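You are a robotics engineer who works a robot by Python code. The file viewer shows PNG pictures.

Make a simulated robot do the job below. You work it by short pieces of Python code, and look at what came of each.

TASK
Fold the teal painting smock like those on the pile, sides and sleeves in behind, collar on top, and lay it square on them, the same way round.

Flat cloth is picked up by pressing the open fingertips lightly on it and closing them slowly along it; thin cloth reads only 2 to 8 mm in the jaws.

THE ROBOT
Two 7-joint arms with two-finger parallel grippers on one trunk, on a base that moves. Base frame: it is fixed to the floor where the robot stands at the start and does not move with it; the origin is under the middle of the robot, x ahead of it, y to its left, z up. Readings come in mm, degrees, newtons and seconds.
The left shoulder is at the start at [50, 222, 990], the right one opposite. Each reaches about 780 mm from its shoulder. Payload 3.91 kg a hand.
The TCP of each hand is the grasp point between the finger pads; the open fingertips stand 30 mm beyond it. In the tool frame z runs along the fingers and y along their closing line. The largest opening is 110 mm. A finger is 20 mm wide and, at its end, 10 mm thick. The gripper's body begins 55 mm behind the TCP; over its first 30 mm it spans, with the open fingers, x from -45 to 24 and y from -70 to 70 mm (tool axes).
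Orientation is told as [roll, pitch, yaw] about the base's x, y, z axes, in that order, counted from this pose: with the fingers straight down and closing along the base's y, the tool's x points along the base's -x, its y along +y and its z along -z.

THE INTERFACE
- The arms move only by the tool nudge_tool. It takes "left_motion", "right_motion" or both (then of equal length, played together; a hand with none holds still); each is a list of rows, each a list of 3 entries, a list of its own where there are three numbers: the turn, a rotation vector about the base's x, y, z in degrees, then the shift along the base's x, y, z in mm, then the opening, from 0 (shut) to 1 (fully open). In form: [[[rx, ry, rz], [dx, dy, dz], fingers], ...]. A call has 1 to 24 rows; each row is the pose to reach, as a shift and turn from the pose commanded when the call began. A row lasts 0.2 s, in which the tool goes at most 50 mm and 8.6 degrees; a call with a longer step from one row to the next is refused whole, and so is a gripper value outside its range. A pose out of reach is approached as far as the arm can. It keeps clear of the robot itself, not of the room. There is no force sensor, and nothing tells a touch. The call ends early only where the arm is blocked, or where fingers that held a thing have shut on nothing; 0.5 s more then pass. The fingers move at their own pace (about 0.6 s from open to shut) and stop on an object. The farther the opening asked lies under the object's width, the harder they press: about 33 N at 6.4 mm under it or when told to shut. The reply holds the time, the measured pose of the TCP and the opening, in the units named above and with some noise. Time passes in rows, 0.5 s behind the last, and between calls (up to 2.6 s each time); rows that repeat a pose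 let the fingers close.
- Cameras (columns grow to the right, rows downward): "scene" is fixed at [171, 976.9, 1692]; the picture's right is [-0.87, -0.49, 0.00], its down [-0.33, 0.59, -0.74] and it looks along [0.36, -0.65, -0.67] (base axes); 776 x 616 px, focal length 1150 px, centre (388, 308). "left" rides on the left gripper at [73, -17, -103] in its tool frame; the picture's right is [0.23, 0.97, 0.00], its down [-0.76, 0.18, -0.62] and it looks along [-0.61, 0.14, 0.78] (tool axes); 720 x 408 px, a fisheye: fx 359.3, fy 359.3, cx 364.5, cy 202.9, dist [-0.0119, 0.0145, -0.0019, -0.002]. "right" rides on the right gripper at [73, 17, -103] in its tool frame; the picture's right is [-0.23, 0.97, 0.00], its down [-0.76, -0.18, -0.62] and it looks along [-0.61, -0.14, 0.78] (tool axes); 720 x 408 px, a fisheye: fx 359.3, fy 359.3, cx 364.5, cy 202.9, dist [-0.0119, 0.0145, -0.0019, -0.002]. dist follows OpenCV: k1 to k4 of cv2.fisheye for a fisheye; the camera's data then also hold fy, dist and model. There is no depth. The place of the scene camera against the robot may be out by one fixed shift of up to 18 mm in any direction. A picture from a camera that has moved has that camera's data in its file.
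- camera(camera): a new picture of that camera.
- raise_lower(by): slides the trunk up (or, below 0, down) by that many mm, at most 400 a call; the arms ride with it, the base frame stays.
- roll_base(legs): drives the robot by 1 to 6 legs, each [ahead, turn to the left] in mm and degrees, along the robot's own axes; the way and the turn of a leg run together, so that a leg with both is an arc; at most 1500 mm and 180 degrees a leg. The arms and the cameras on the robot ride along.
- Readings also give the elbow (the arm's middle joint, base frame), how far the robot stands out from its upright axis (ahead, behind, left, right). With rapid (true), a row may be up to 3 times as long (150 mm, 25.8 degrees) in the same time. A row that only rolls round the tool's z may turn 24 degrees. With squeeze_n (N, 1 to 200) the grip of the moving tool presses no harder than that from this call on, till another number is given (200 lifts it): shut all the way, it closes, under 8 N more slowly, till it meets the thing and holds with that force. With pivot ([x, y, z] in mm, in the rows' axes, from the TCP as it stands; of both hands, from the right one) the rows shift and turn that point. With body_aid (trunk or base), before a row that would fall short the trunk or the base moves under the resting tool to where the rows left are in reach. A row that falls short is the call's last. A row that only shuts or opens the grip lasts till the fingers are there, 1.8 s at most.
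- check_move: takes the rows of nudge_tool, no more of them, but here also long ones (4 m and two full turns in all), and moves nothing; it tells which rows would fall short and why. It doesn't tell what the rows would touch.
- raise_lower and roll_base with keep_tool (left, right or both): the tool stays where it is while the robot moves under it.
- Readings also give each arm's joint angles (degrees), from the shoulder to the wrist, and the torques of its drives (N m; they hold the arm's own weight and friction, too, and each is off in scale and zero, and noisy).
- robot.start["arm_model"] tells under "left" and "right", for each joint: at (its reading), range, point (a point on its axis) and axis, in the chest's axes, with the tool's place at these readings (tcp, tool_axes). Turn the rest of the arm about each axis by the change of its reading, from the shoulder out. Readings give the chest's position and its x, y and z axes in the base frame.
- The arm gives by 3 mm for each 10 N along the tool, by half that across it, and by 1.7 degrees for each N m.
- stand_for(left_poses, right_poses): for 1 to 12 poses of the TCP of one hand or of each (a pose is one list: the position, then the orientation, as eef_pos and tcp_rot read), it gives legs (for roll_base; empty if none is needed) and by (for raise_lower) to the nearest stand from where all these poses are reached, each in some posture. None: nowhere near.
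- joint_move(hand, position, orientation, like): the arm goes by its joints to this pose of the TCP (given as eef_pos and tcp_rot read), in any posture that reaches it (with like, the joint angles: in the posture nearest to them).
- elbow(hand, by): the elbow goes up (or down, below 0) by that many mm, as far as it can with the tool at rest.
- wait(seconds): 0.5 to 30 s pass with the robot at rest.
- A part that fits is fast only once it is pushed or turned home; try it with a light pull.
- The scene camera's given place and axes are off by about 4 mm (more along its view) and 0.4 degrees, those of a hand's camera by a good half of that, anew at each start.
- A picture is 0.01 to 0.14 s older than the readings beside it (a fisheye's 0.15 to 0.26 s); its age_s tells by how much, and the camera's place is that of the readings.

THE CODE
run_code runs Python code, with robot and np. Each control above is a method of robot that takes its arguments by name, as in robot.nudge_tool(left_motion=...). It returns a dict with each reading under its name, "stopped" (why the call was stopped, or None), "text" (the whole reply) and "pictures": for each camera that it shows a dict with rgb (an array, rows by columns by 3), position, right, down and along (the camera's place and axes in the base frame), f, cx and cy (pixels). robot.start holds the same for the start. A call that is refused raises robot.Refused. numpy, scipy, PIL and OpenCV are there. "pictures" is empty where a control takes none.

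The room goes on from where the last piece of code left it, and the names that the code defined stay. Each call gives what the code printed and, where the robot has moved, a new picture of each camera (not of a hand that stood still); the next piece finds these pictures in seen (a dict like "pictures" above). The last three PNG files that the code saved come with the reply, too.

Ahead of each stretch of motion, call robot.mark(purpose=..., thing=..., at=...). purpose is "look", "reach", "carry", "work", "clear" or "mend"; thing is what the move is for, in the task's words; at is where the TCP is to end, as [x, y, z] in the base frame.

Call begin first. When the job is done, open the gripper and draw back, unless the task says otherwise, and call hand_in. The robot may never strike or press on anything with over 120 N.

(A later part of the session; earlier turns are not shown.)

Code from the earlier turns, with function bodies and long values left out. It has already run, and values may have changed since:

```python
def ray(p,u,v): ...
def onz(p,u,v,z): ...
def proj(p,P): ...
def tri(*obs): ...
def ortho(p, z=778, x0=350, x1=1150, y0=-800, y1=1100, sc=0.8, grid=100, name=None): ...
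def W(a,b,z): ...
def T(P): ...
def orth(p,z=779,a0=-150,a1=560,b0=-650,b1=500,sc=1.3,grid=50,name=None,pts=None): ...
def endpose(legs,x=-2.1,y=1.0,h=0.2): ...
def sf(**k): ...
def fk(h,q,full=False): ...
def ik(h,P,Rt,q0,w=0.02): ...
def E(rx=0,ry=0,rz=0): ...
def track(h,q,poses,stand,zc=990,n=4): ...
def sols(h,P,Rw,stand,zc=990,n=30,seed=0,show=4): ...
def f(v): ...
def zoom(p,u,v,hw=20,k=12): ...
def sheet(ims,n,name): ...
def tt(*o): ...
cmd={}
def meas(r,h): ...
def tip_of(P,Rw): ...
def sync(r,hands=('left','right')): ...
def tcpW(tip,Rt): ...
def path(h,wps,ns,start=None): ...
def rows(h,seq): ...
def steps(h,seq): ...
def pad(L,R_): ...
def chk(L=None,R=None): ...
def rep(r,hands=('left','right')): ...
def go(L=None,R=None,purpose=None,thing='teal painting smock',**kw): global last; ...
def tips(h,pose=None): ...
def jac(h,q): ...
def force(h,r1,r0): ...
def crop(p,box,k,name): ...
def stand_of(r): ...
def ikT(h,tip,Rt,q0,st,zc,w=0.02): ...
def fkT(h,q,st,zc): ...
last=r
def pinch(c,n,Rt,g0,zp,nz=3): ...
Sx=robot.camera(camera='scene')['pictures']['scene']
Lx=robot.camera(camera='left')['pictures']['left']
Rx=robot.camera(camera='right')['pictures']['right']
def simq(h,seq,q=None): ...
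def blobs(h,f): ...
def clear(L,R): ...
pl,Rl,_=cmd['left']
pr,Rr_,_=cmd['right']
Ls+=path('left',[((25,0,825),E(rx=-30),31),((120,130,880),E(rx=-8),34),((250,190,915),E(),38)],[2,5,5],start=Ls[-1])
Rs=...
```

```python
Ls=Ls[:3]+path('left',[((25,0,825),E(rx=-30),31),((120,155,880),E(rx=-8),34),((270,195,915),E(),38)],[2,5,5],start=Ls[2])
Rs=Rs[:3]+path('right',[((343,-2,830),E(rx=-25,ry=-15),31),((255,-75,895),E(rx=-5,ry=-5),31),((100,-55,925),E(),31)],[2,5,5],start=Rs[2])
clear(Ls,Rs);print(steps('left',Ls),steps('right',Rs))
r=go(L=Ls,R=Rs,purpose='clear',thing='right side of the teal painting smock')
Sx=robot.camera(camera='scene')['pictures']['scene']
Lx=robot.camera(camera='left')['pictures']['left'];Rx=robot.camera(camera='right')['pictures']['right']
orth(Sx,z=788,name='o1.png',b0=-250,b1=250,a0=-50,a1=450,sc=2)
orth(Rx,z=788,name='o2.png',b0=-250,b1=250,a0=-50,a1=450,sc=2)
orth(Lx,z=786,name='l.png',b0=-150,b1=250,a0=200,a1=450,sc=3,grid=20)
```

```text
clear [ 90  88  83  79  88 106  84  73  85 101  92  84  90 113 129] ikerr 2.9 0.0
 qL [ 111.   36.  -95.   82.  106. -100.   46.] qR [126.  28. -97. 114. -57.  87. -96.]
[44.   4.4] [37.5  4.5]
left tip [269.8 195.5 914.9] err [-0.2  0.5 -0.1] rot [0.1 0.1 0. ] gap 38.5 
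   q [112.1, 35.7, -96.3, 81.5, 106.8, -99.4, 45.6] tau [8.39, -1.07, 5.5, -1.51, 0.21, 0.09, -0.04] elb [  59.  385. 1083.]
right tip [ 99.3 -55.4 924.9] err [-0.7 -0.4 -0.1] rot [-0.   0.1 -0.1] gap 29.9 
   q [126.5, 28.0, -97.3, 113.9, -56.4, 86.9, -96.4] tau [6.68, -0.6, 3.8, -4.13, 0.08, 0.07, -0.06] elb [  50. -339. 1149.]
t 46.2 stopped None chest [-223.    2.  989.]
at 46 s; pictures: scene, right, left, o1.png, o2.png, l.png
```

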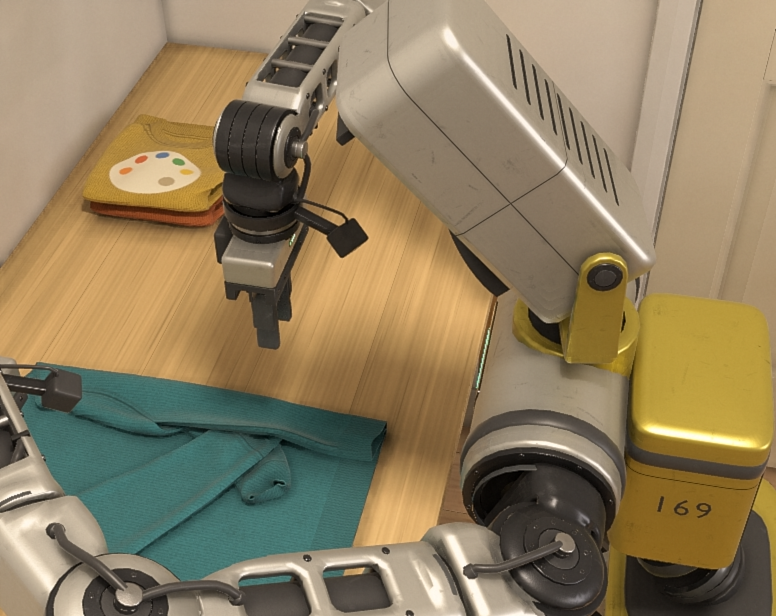

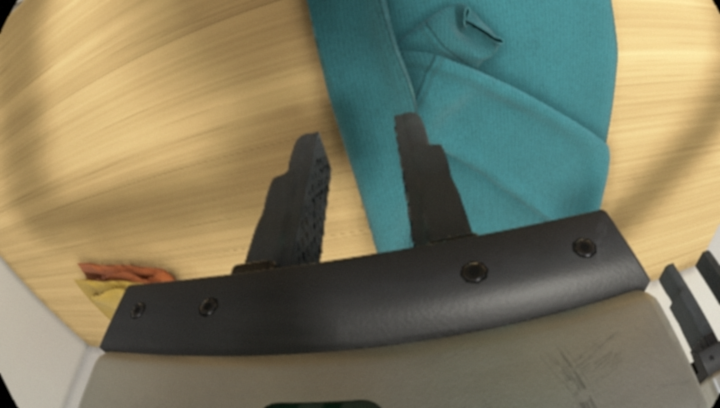

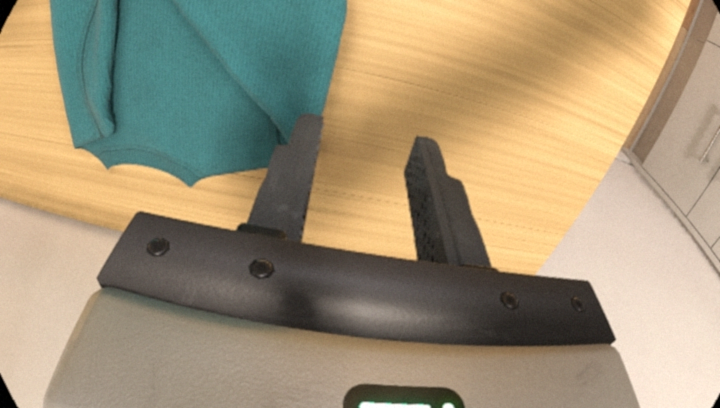

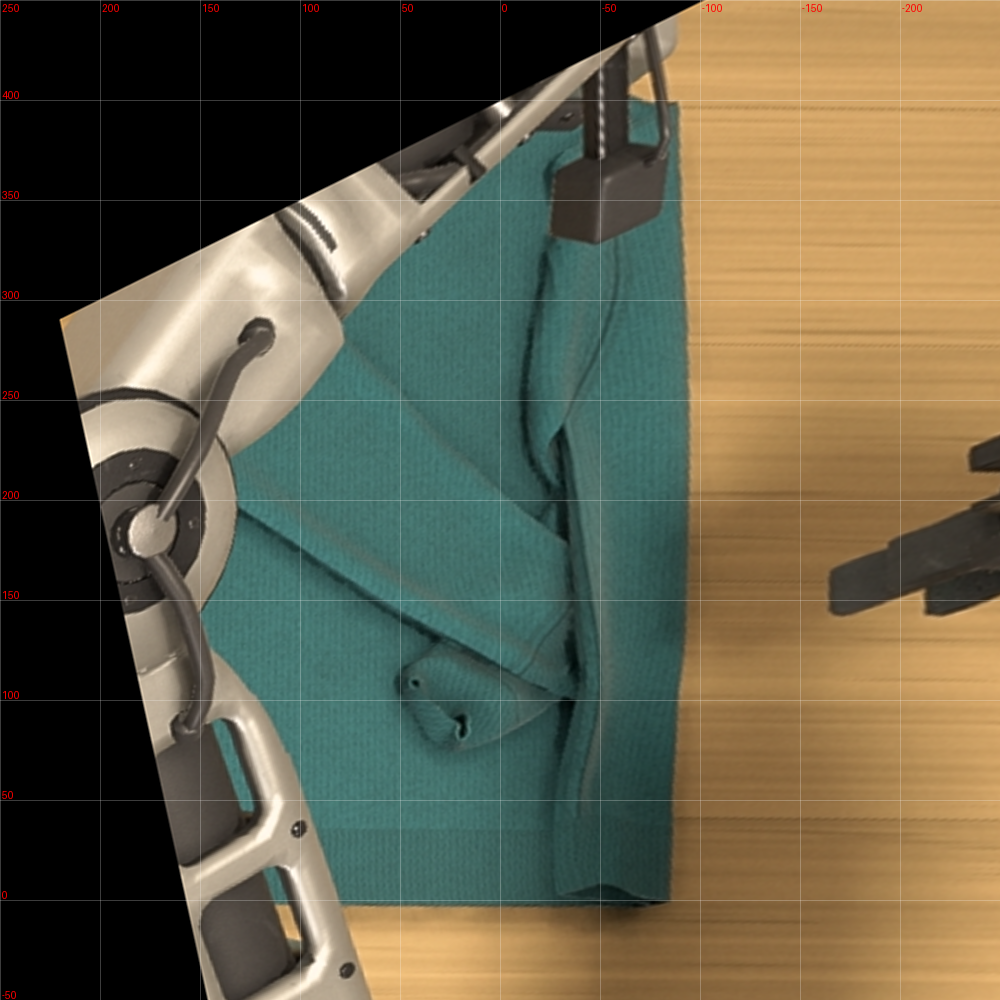

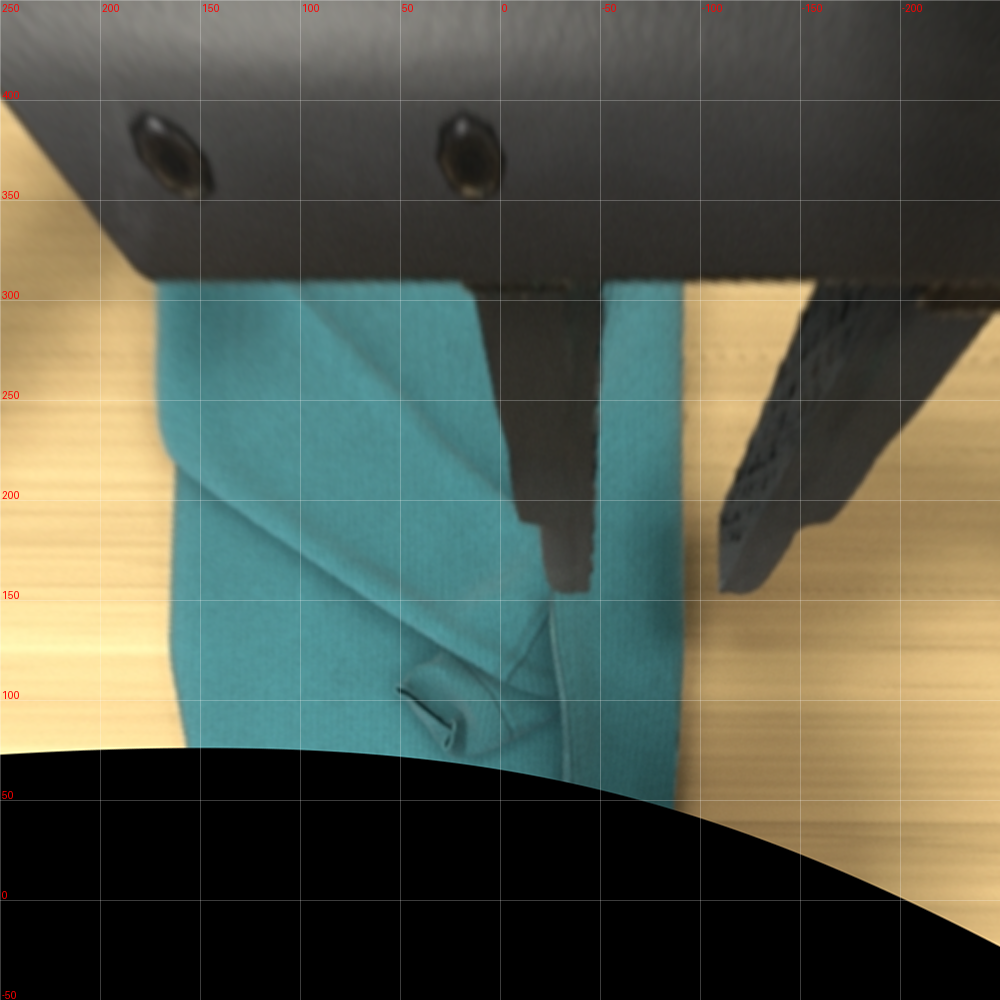

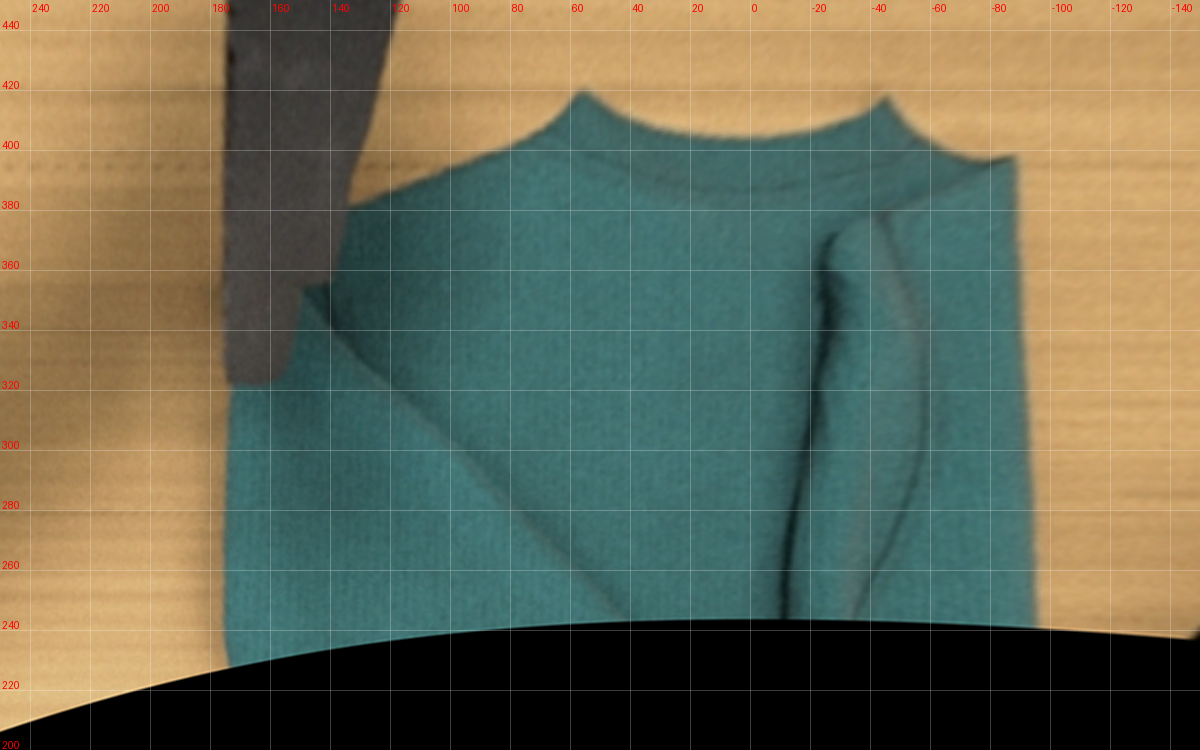

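```python
Ls=path('left',[((330,170,870),E(),35),((343,162,812),E(),34)],[4,4])
Rs=path('right',[((45,65,880),E(),31),((25,141,808),E(),31)],[4,5])
clear(Ls,Rs);chk(L=Ls,R=Rs)
r=go(L=Ls,R=Rs,purpose='reach',thing='left side of the teal painting smock')
Lx=robot.camera(camera='left')['pictures']['left'];Rx=robot.camera(camera='right')['pictures']['right']
orth(Rx,z=783,name='o1.png',b0=-100,b1=220,a0=-40,a1=130,sc=4,grid=20,pts=tips('right'))
orth(Lx,z=786,name='o2.png',b0=-100,b1=240,a0=280,a1=440,sc=4,grid=20,pts=tips('left'))
```

```text
clear [111 109 116  93  70  50  35  26  24] ikerr 0.0 0.0
 qL [ 100.   22. -100.   61.  101.  -89.   38.] qR [ 120.  -14. -102.   98.  -63.   68.  -75.]
L 9 [23.9  0. ]
R 9 [40.9  0. ]
every row is in reach
left tip [343.  162.  812.2] err [ 0.  -0.   0.2] rot [0.1 0.  0.1] gap 35.4 
   q [100.2, 22.1, -101.0, 61.2, 101.7, -88.4, 37.4] tau [10.14, 0.8, 5.29, -0.87, 0.29, 0.0, -0.03] elb [ 102.  321. 1037.]
right tip [ 25.1 141.1 807.5] err [ 0.1  0.1 -0.5] rot [-0.   0.1 -0.1] gap 29.9 
   q [119.4, -14.3, -102.4, 98.4, -62.5, 68.2, -75.3] tau [5.96, 3.93, 3.99, -3.03, -0.08, -0.19, -0.04] elb [  77. -125. 1126.]
t 48.4 stopped None chest [-223.    2.  990.]
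at 48 s; pictures: scene, right, left, o1.png, o2.png
```

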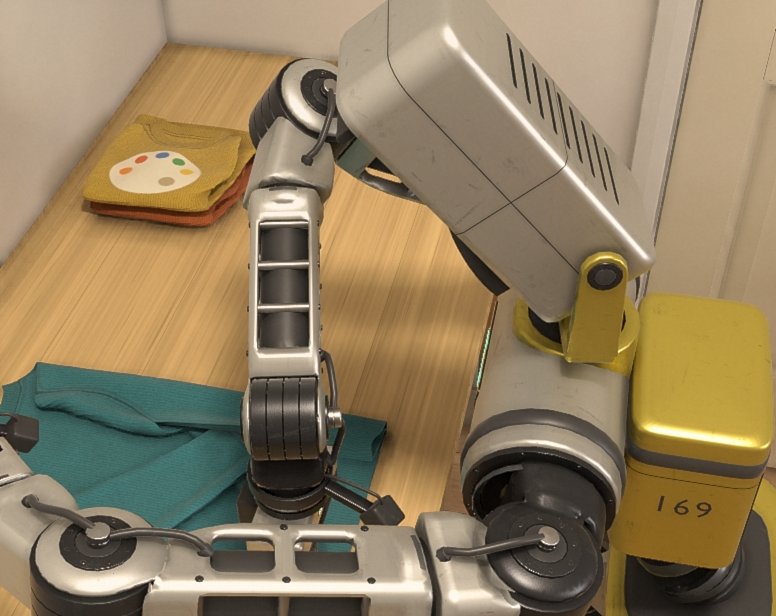

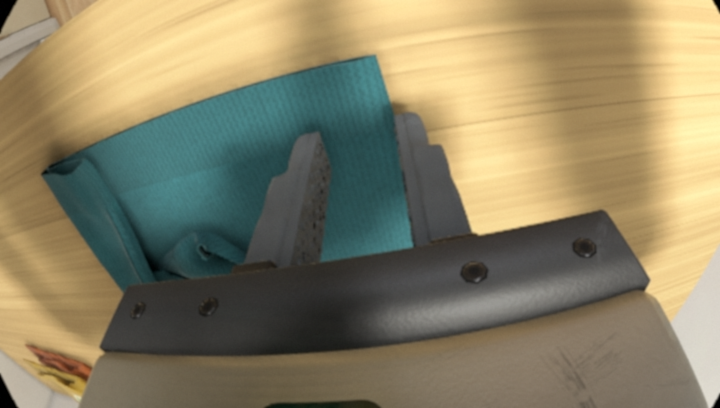

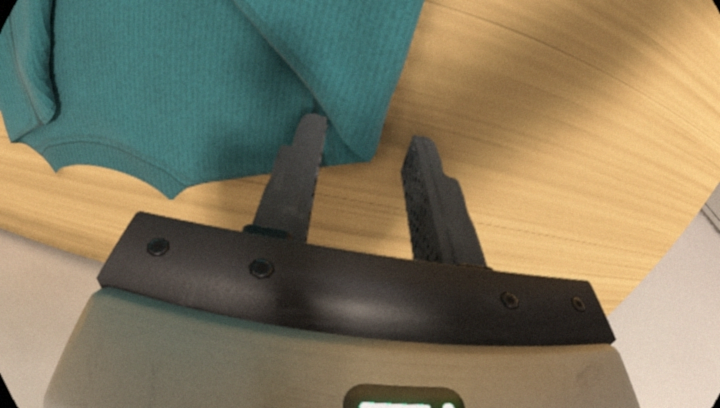

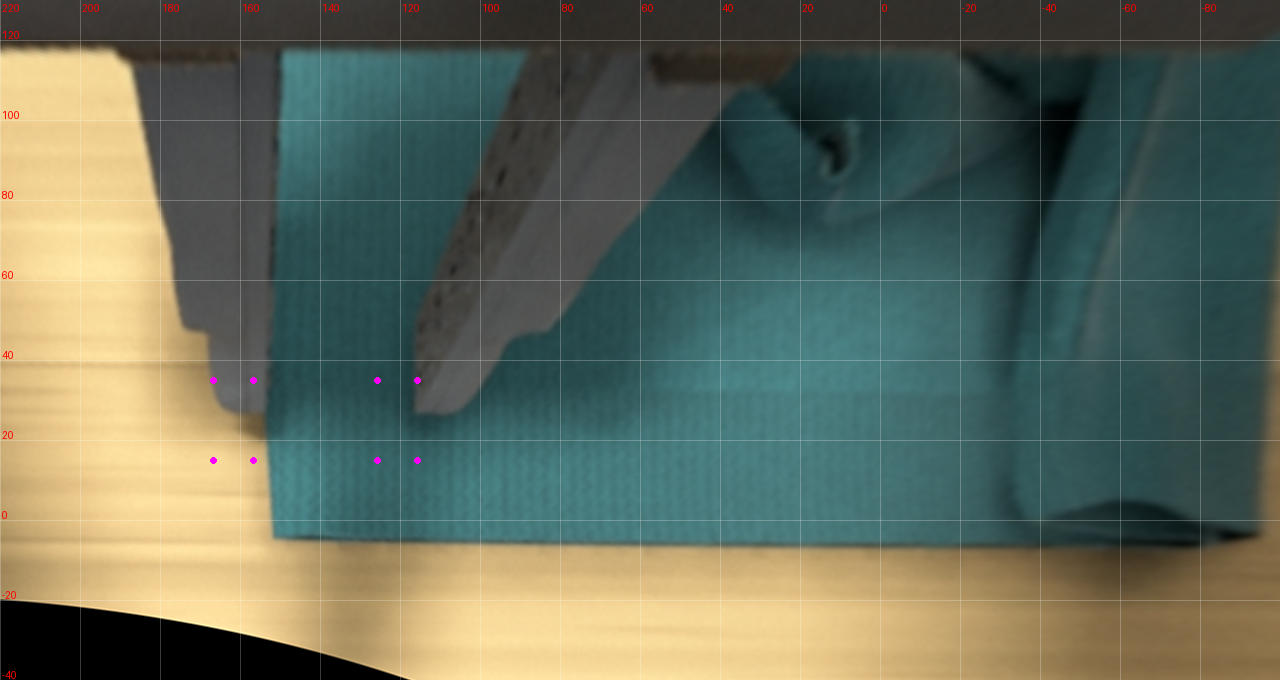

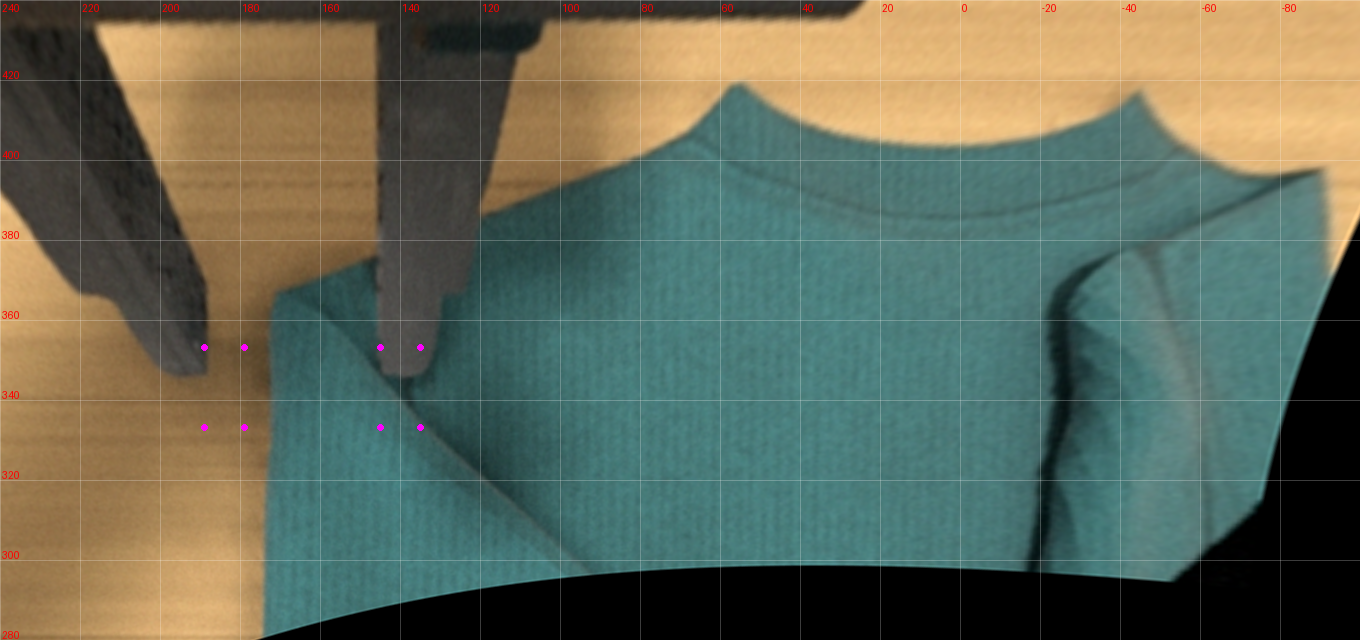

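```python
Rs=pinch((25,144),(0,-1),E(),31,777.5);Ls=pinch((342,163.5),(0,-1),E(),33,778)
r=go(L=Ls,R=Rs,purpose='reach',thing='left side of the teal painting smock',squeeze_n=14)
```

```text
left tip [342.5 148.9 782.8] err [ 0.5 -0.6  4.8] rot [-0.  -0.3 -0. ] gap 3.6 
   q [96.8, 20.9, -100.8, 61.5, 99.5, -85.5, 39.1] tau [7.25, -0.34, 3.35, -0.5, 0.06, 0.18, 0.04] elb [ 106.  315. 1020.]
right tip [ 25.4 131.8 782.1] err [0.4 0.8 4.6] rot [ 0.  -0.1 -0.3] gap 3.4 
   q [117.4, -14.0, -105.6, 100.9, -65.7, 64.9, -73.5] tau [4.44, 1.09, 1.52, -1.67, 0.04, 0.1, -0.06] elb [  83. -127. 1116.]
t 50.6 stopped None chest [-224.    1.  990.]
at 51 s; pictures: scene, right, left
```

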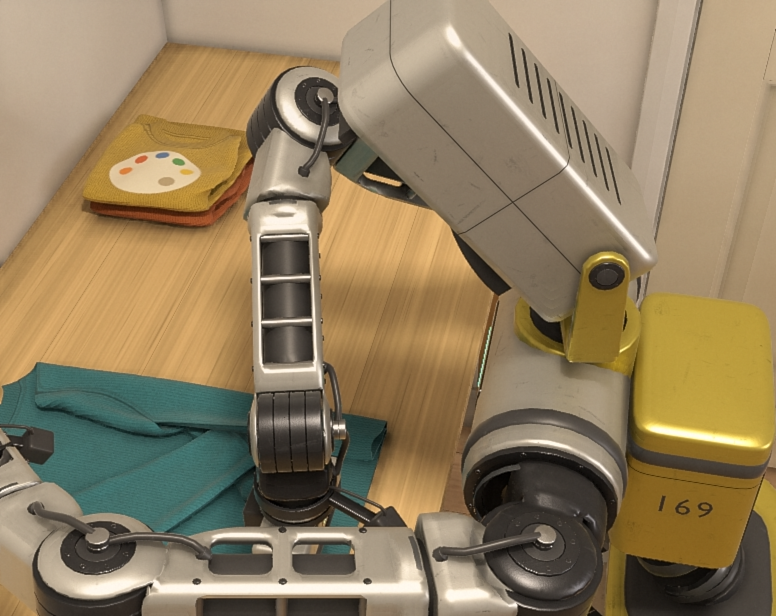

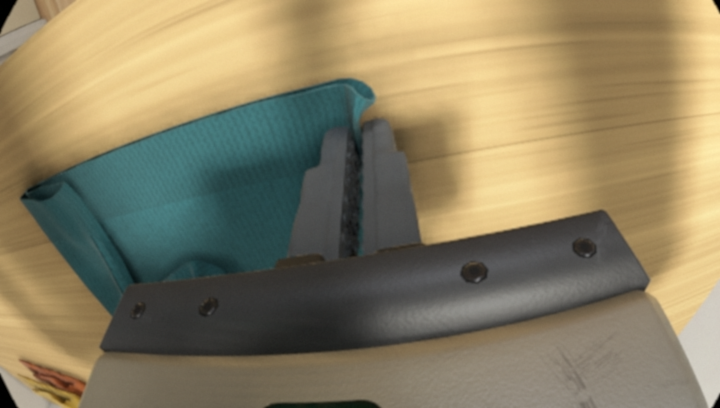

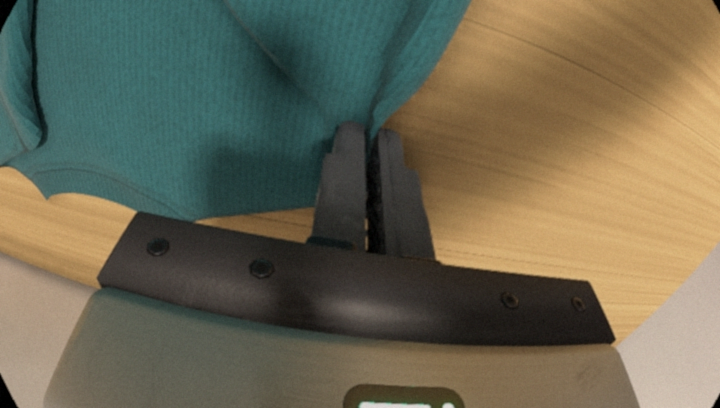

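```python
Rs=path('right',[((24,124,800),E(rx=4),0),((22,94,824),E(rx=18),0),((21,71,818),E(rx=30),0),((21,55,799),E(rx=38),0)],[2,3,2,3])
Ls=path('left',[((343,140,805),E(rx=3,ry=-2),0),((345,96,839),E(rx=14,ry=-6),0),((346,62,831),E(rx=24,ry=-12),0),((346,41,803),E(rx=32,ry=-17),0)],[2,3,2,3])
clear(Ls,Rs);chk(L=Ls,R=Rs)
r=go(L=Ls,R=Rs,purpose='work',thing='left side of the teal painting smock')
Sx=robot.camera(camera='scene')['pictures']['scene']
Lx=robot.camera(camera='left')['pictures']['left'];Rx=robot.camera(camera='right')['pictures']['right']
orth(Rx,z=787,name='o1.png',b0=-100,b1=160,a0=-40,a1=140,sc=4,grid=20)
orth(Sx,z=788,name='o2.png',b0=-250,b1=250,a0=-50,a1=450,sc=2)
```

```text
clear [43 45 54 63 64 70 75 76 76 75] ikerr 0.0 0.0
 qL [ 100.  -13. -115.   45.   85.  -96.   60.] qR [ 110.   28. -112.  140. -108.   34.  -59.]
L 10 [22.4  5.8]
R 10 [16.1  6. ]
every row is in reach
left tip [345.6  40.9 803.5] err [-0.4 -0.1  0.5] rot [ 32. -17.  -0.] gap 3.6 
   q [99.7, -13.1, -113.9, 45.8, 84.3, -96.6, 59.9] tau [9.77, 2.62, 3.89, -1.7, -0.24, -0.19, -0.02] elb [ 108.  143. 1030.]
right tip [ 21.   54.9 798.3] err [ 0.  -0.1 -0.7] rot [37.8  0.  -0.3] gap 3.9 
   q [112.9, 27.0, -114.5, 140.1, -109.0, 31.5, -55.8] tau [6.51, 0.0, 3.6, -0.99, -0.19, -0.96, -0.05] elb [  86. -337. 1089.]
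t 53.2 stopped None chest [-224.    2.  990.]
at 53 s; pictures: scene, right, left, o1.png, o2.png
```

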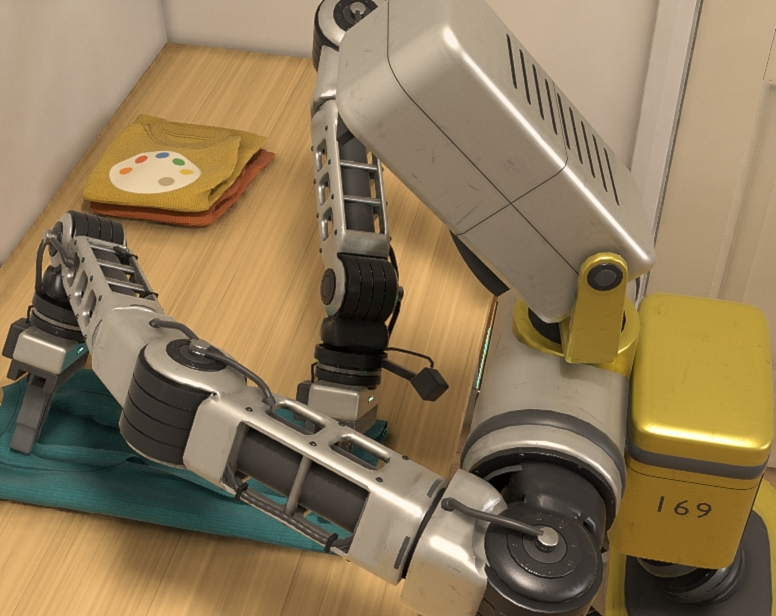

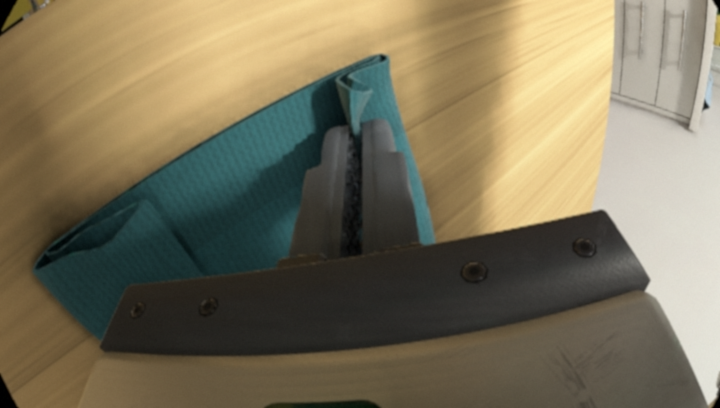

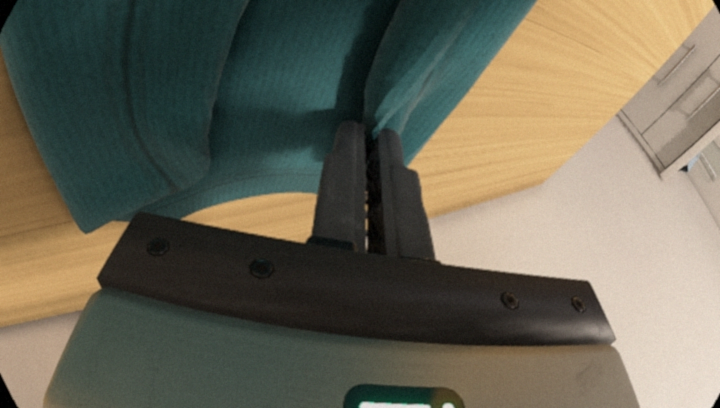

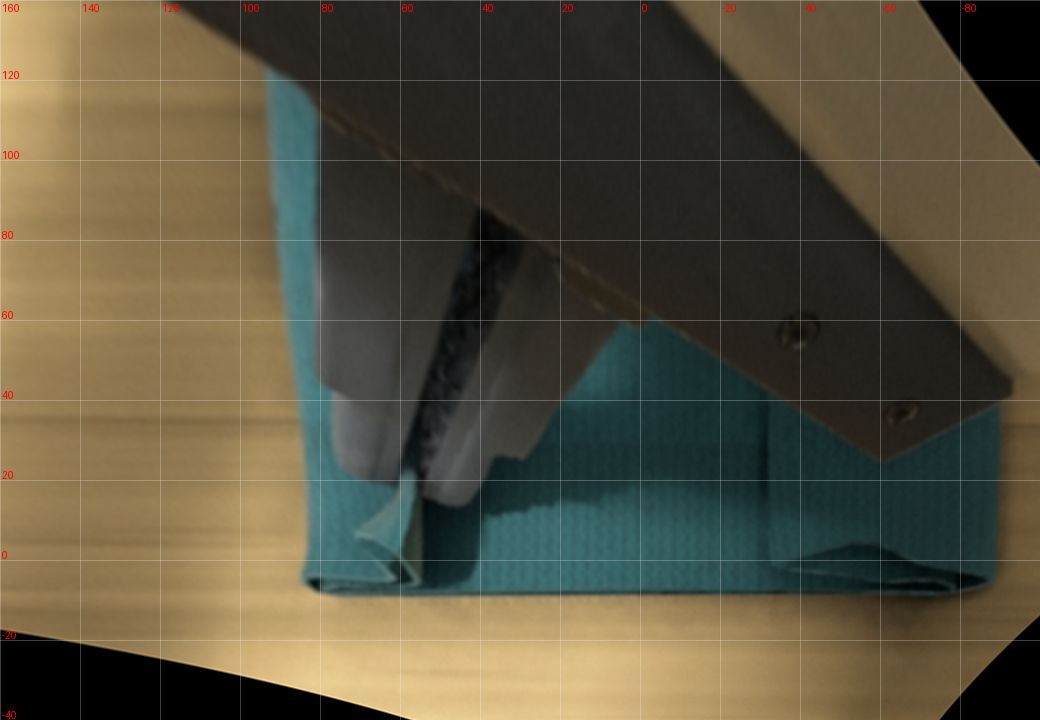

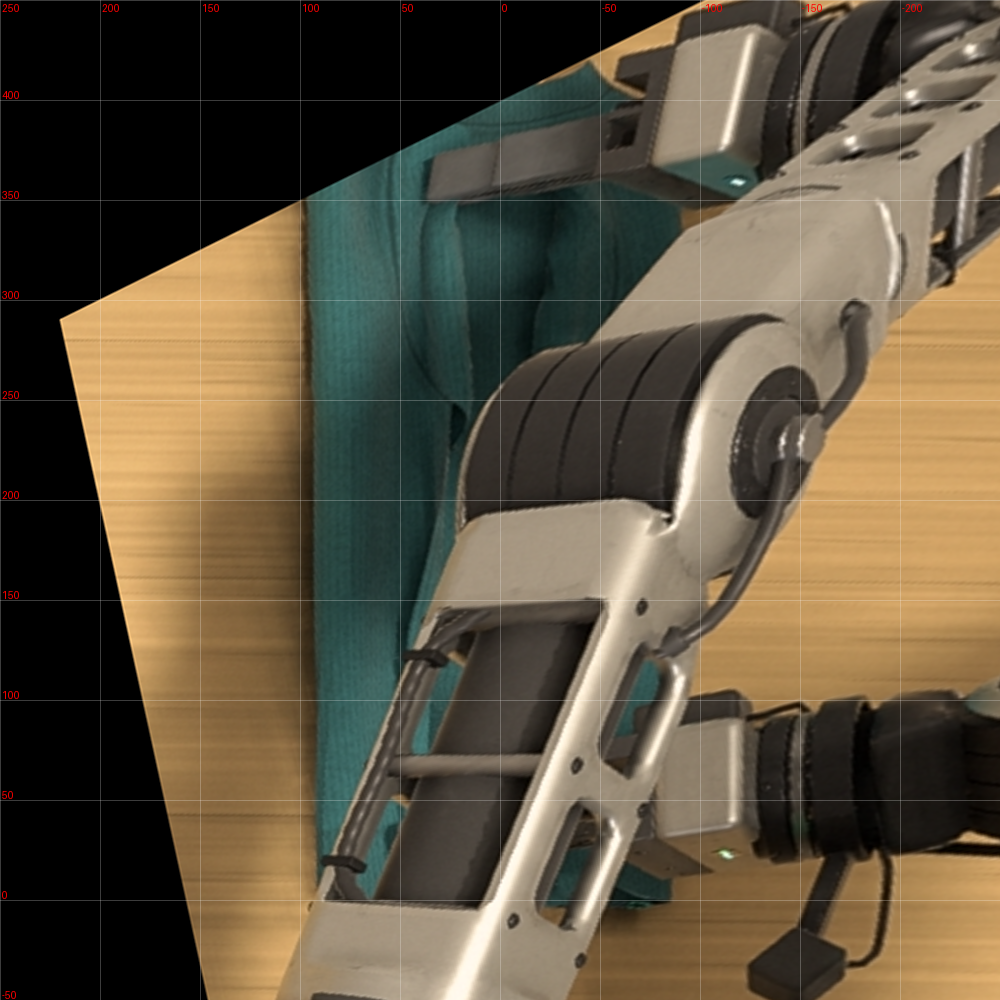

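```python
def HR(side_tilt=0,pitch=0,yaw=-90):
    # hand yawed, then wrist leaned to +b by side_tilt, then wrist leaned to -a by pitch
    return E(ry=-pitch)@E(rx=-side_tilt)@E(rz=yaw)
pl,Rl,_=cmd['left'];pr,Rr_,_=cmd['right']
Ls=[(pl+[0,-3,-2],Rl,14),(pl+[0,-9,0],Rl,26),(pl+[0,-18,3],Rl,28)]
Ls+=path('left',[((346,3,832),E(rx=25,ry=-15),31),((370,55,875),E(rz=-45)@E(rx=5,ry=-5),36),((388,76,835),HR(12),38)],[2,8,8],start=Ls[-1])
Rs=[(pr+[0,-3,-2],Rr_,14),(pr+[0,-9,0],E(rx=35),26),(pr+[0,-18,3],E(rx=32),28)]
Rs+=path('right',[((27,12,828),E(rx=24),31),((200,-150,885),E(rz=-45)@E(rx=5),36),((380,-100,865),HR(-12,0,-84),38),((388,-68,835),HR(-12),38)],[2,7,6,3],start=Rs[-1])
clear(Ls,Rs);chk(L=Ls,R=Rs)
```

```text
clear [75 68 59 54 58 74 84 72 73 93 91 85 82 74 51 43 49 53 49 43 36] ikerr 0.0 0.0
 qL [ 96.   4. -89.  30. 103. -90. -64.] qR [ 104.    5. -117.   33.  -50.   83.  -65.]
L 21 [19.5  6.6]
R 21 [42.2  7. ]
every row is in reach
at 56 s; pictures: scene
```

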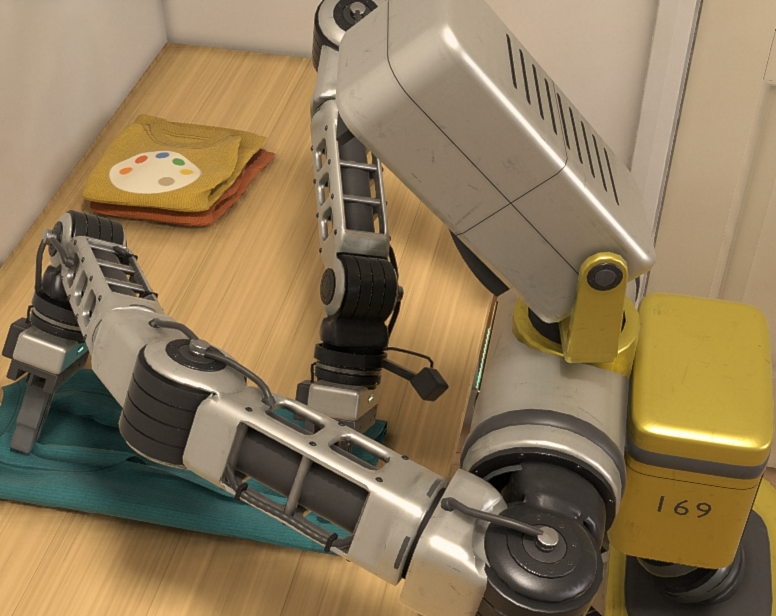

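```python
r=go(L=Ls[:5],R=Rs[:5],purpose='clear',thing='left side of the teal painting smock')
r=go(L=Ls[5:],R=Rs[5:],purpose='reach',thing='shoulders of the teal painting smock')
Sx=robot.camera(camera='scene')['pictures']['scene']
Lx=robot.camera(camera='left')['pictures']['left'];Rx=robot.camera(camera='right')['pictures']['right']
orth(Sx,z=788,name='o1.png',b0=-250,b1=250,a0=-50,a1=450,sc=2)
orth(Lx,z=787,name='l.png',b0=-120,b1=160,a0=150,a1=450,sc=4,grid=20,pts=tips('left'))
orth(Rx,z=787,name='r.png',b0=-160,b1=120,a0=150,a1=450,sc=4,grid=20,pts=tips('right'))
```

```text
left tip [346.    2.4 832.2] err [ 0.  -0.6  0.2] rot [ 25.1 -15.    0.1] gap 29.6 
   q [101.1, -17.0, -108.5, 37.7, 86.9, -96.8, 54.2] tau [9.64, 3.22, 3.89, -2.23, -0.2, -0.33, -0.06] elb [ 100.  122. 1039.]
right tip [ 26.9  11.5 827.5] err [-0.1 -0.5 -0.5] rot [24.  -0.1 -0.3] gap 29.9 
   q [125.1, 28.2, -111.7, 138.3, -77.3, 42.3, -75.3] tau [6.2, -0.27, 3.63, -3.12, -0.09, -0.42, 0.0] elb [  56. -342. 1141.]
t 57.4 stopped None chest [-223.    2.  991.]
left tip [387.5  75.8 834.6] err [-0.5 -0.2 -0.4] rot [ -0.2 -12.2 -90.1] gap 38.7 
   q [96.2, 3.7, -90.6, 29.5, 104.4, -90.2, -64.3] tau [11.04, 1.4, 3.73, -0.2, 0.41, 0.2, 0.03] elb [ 120.  227. 1022.]
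right tip [387.6 -67.8 834.2] err [-0.4  0.2 -0.8] rot [  0.   12.1 -90.1] gap 39.0 
   q [104.2, 4.5, -119.0, 33.9, -48.2, 82.0, -65.4] tau [12.27, -0.2, 2.5, -3.49, 0.19, -0.28, 0.02] elb [ 120. -223. 1054.]
t 61.1 stopped None chest [-223.    2.  990.]
at 61 s; pictures: scene, right, left, o1.png, l.png, r.png
```

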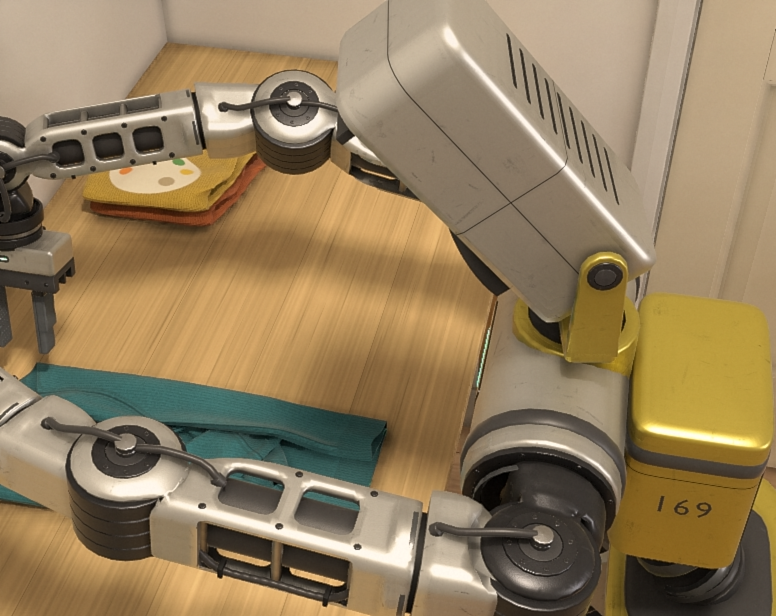

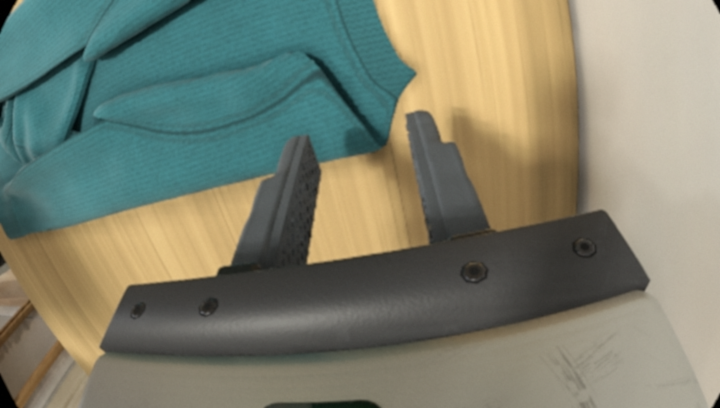

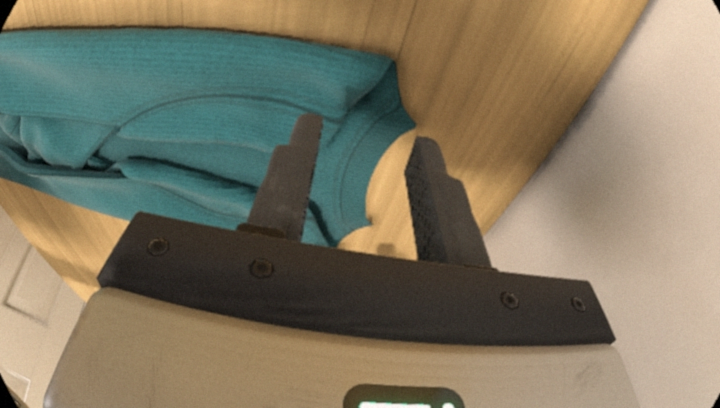

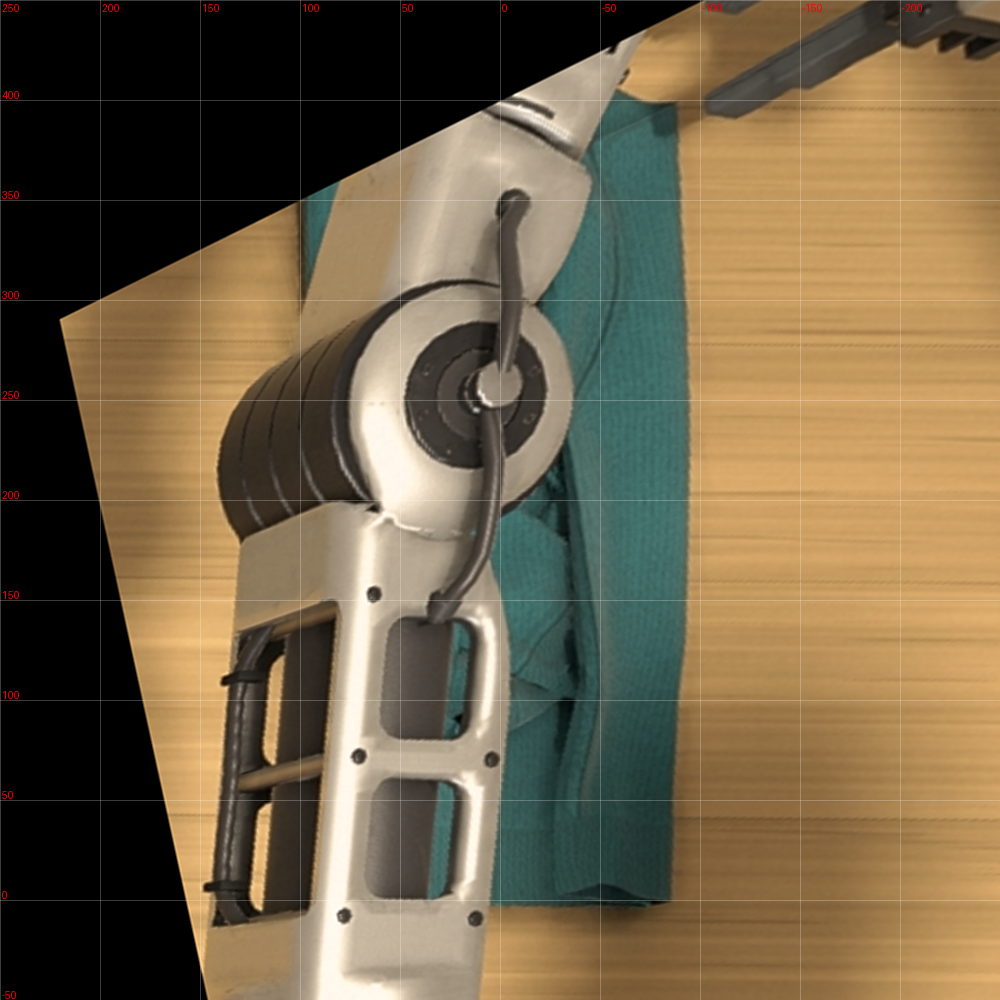

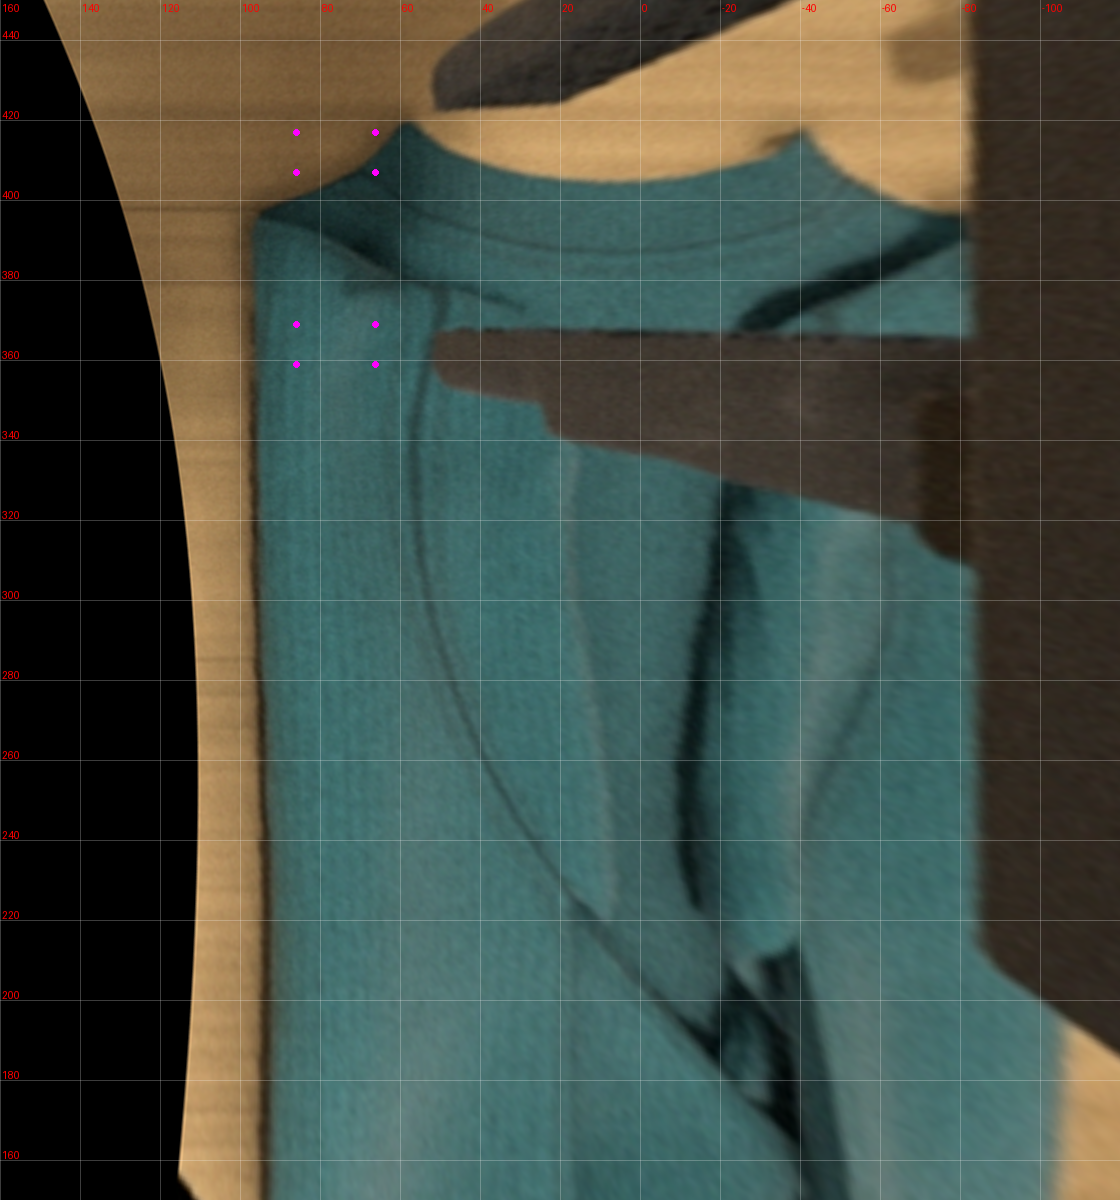

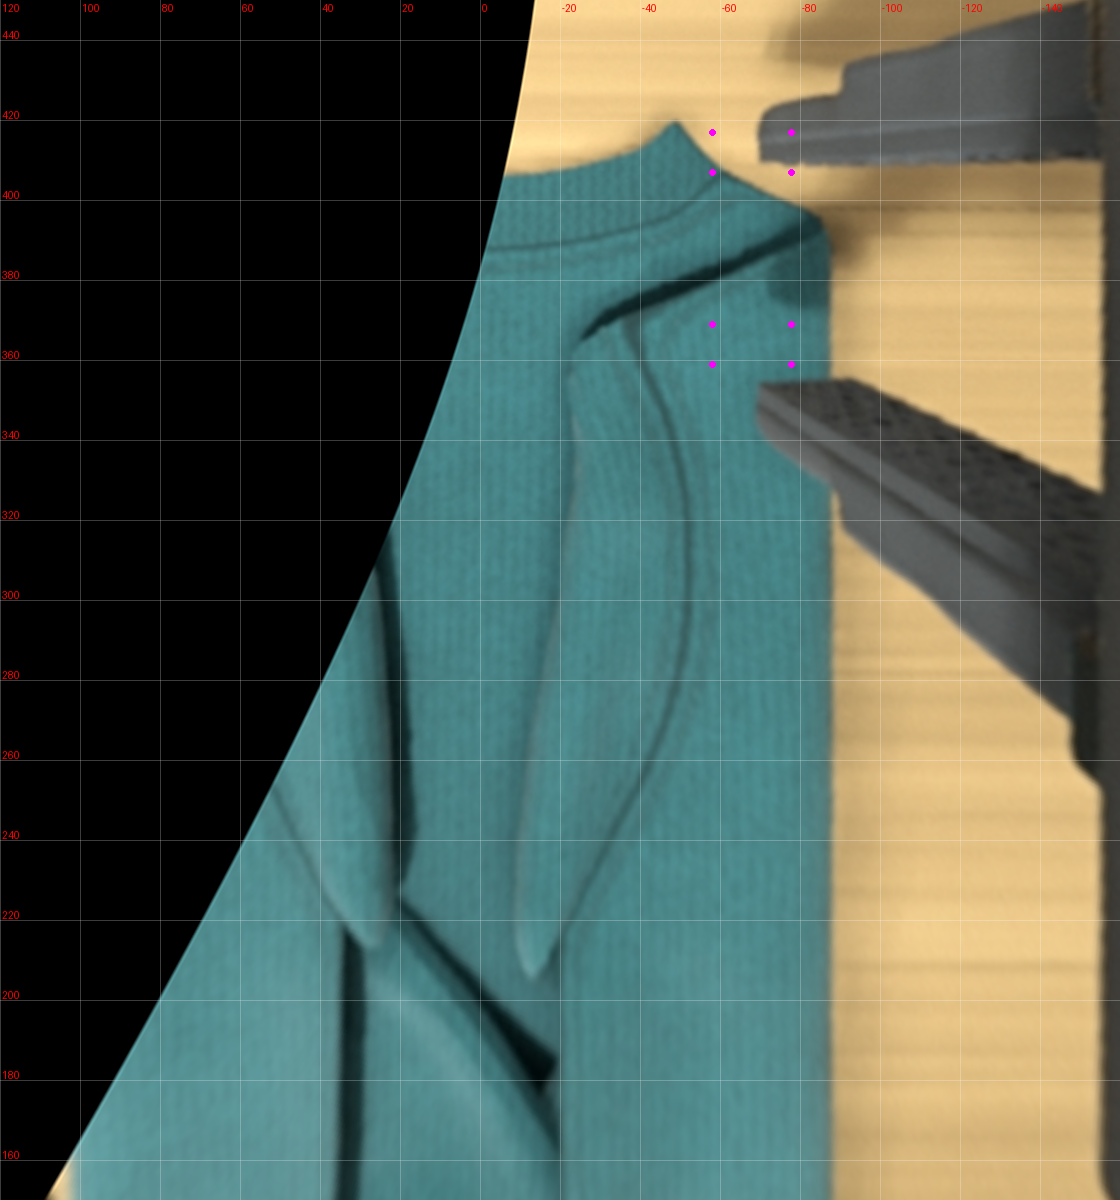

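```python
Ls=[(np.array([389,77,815.]),HR(12),41)]+pinch((390,78),(-1,0),HR(12),42,780)
Rs=[(np.array([389,-68,815.]),HR(-12),41)]+pinch((390,-68),(-1,0),HR(-12),42,780)
clear(Ls,Rs)
r=go(L=Ls,R=Rs,purpose='reach',thing='shoulders of the teal painting smock',squeeze_n=18)
Lx=robot.camera(camera='left')['pictures']['left'];Rx=robot.camera(camera='right')['pictures']['right']
crop(Lx,(180,0,520,260),4,'l.png');crop(Rx,(180,0,520,260),4,'r.png')
```

```text
clear [37 38 38 38 38 38 38 38 38 38 38 38 38] ikerr 0.0 0.0
 qL [ 91.  11. -92.  45. 102. -83. -57.] qR [ 102.    9. -121.   47.  -50.   72.  -61.]
left tip [371.5  77.3 785.5] err [-0.  -0.7  5.5] rot [  0.3 -12.2 -90.1] gap 4.7 
   q [91.0, 11.1, -90.1, 45.0, 100.8, -83.9, -57.3] tau [7.14, 1.52, 2.82, -0.06, 0.07, -0.36, -0.03] elb [120. 266. 995.]
right tip [371.4 -68.2 785.8] err [-0.1 -0.2  5.8] rot [  0.5  12.2 -89.9] gap 3.1 
   q [103.8, 9.2, -123.2, 47.6, -47.7, 71.3, -61.5] tau [7.62, -0.41, 1.18, -1.65, -0.27, 0.44, 0.04] elb [ 120. -249. 1050.]
t 64.5 stopped None chest [-225.    2.  990.]
at 64 s; pictures: scene, right, left, l.png, r.png
```

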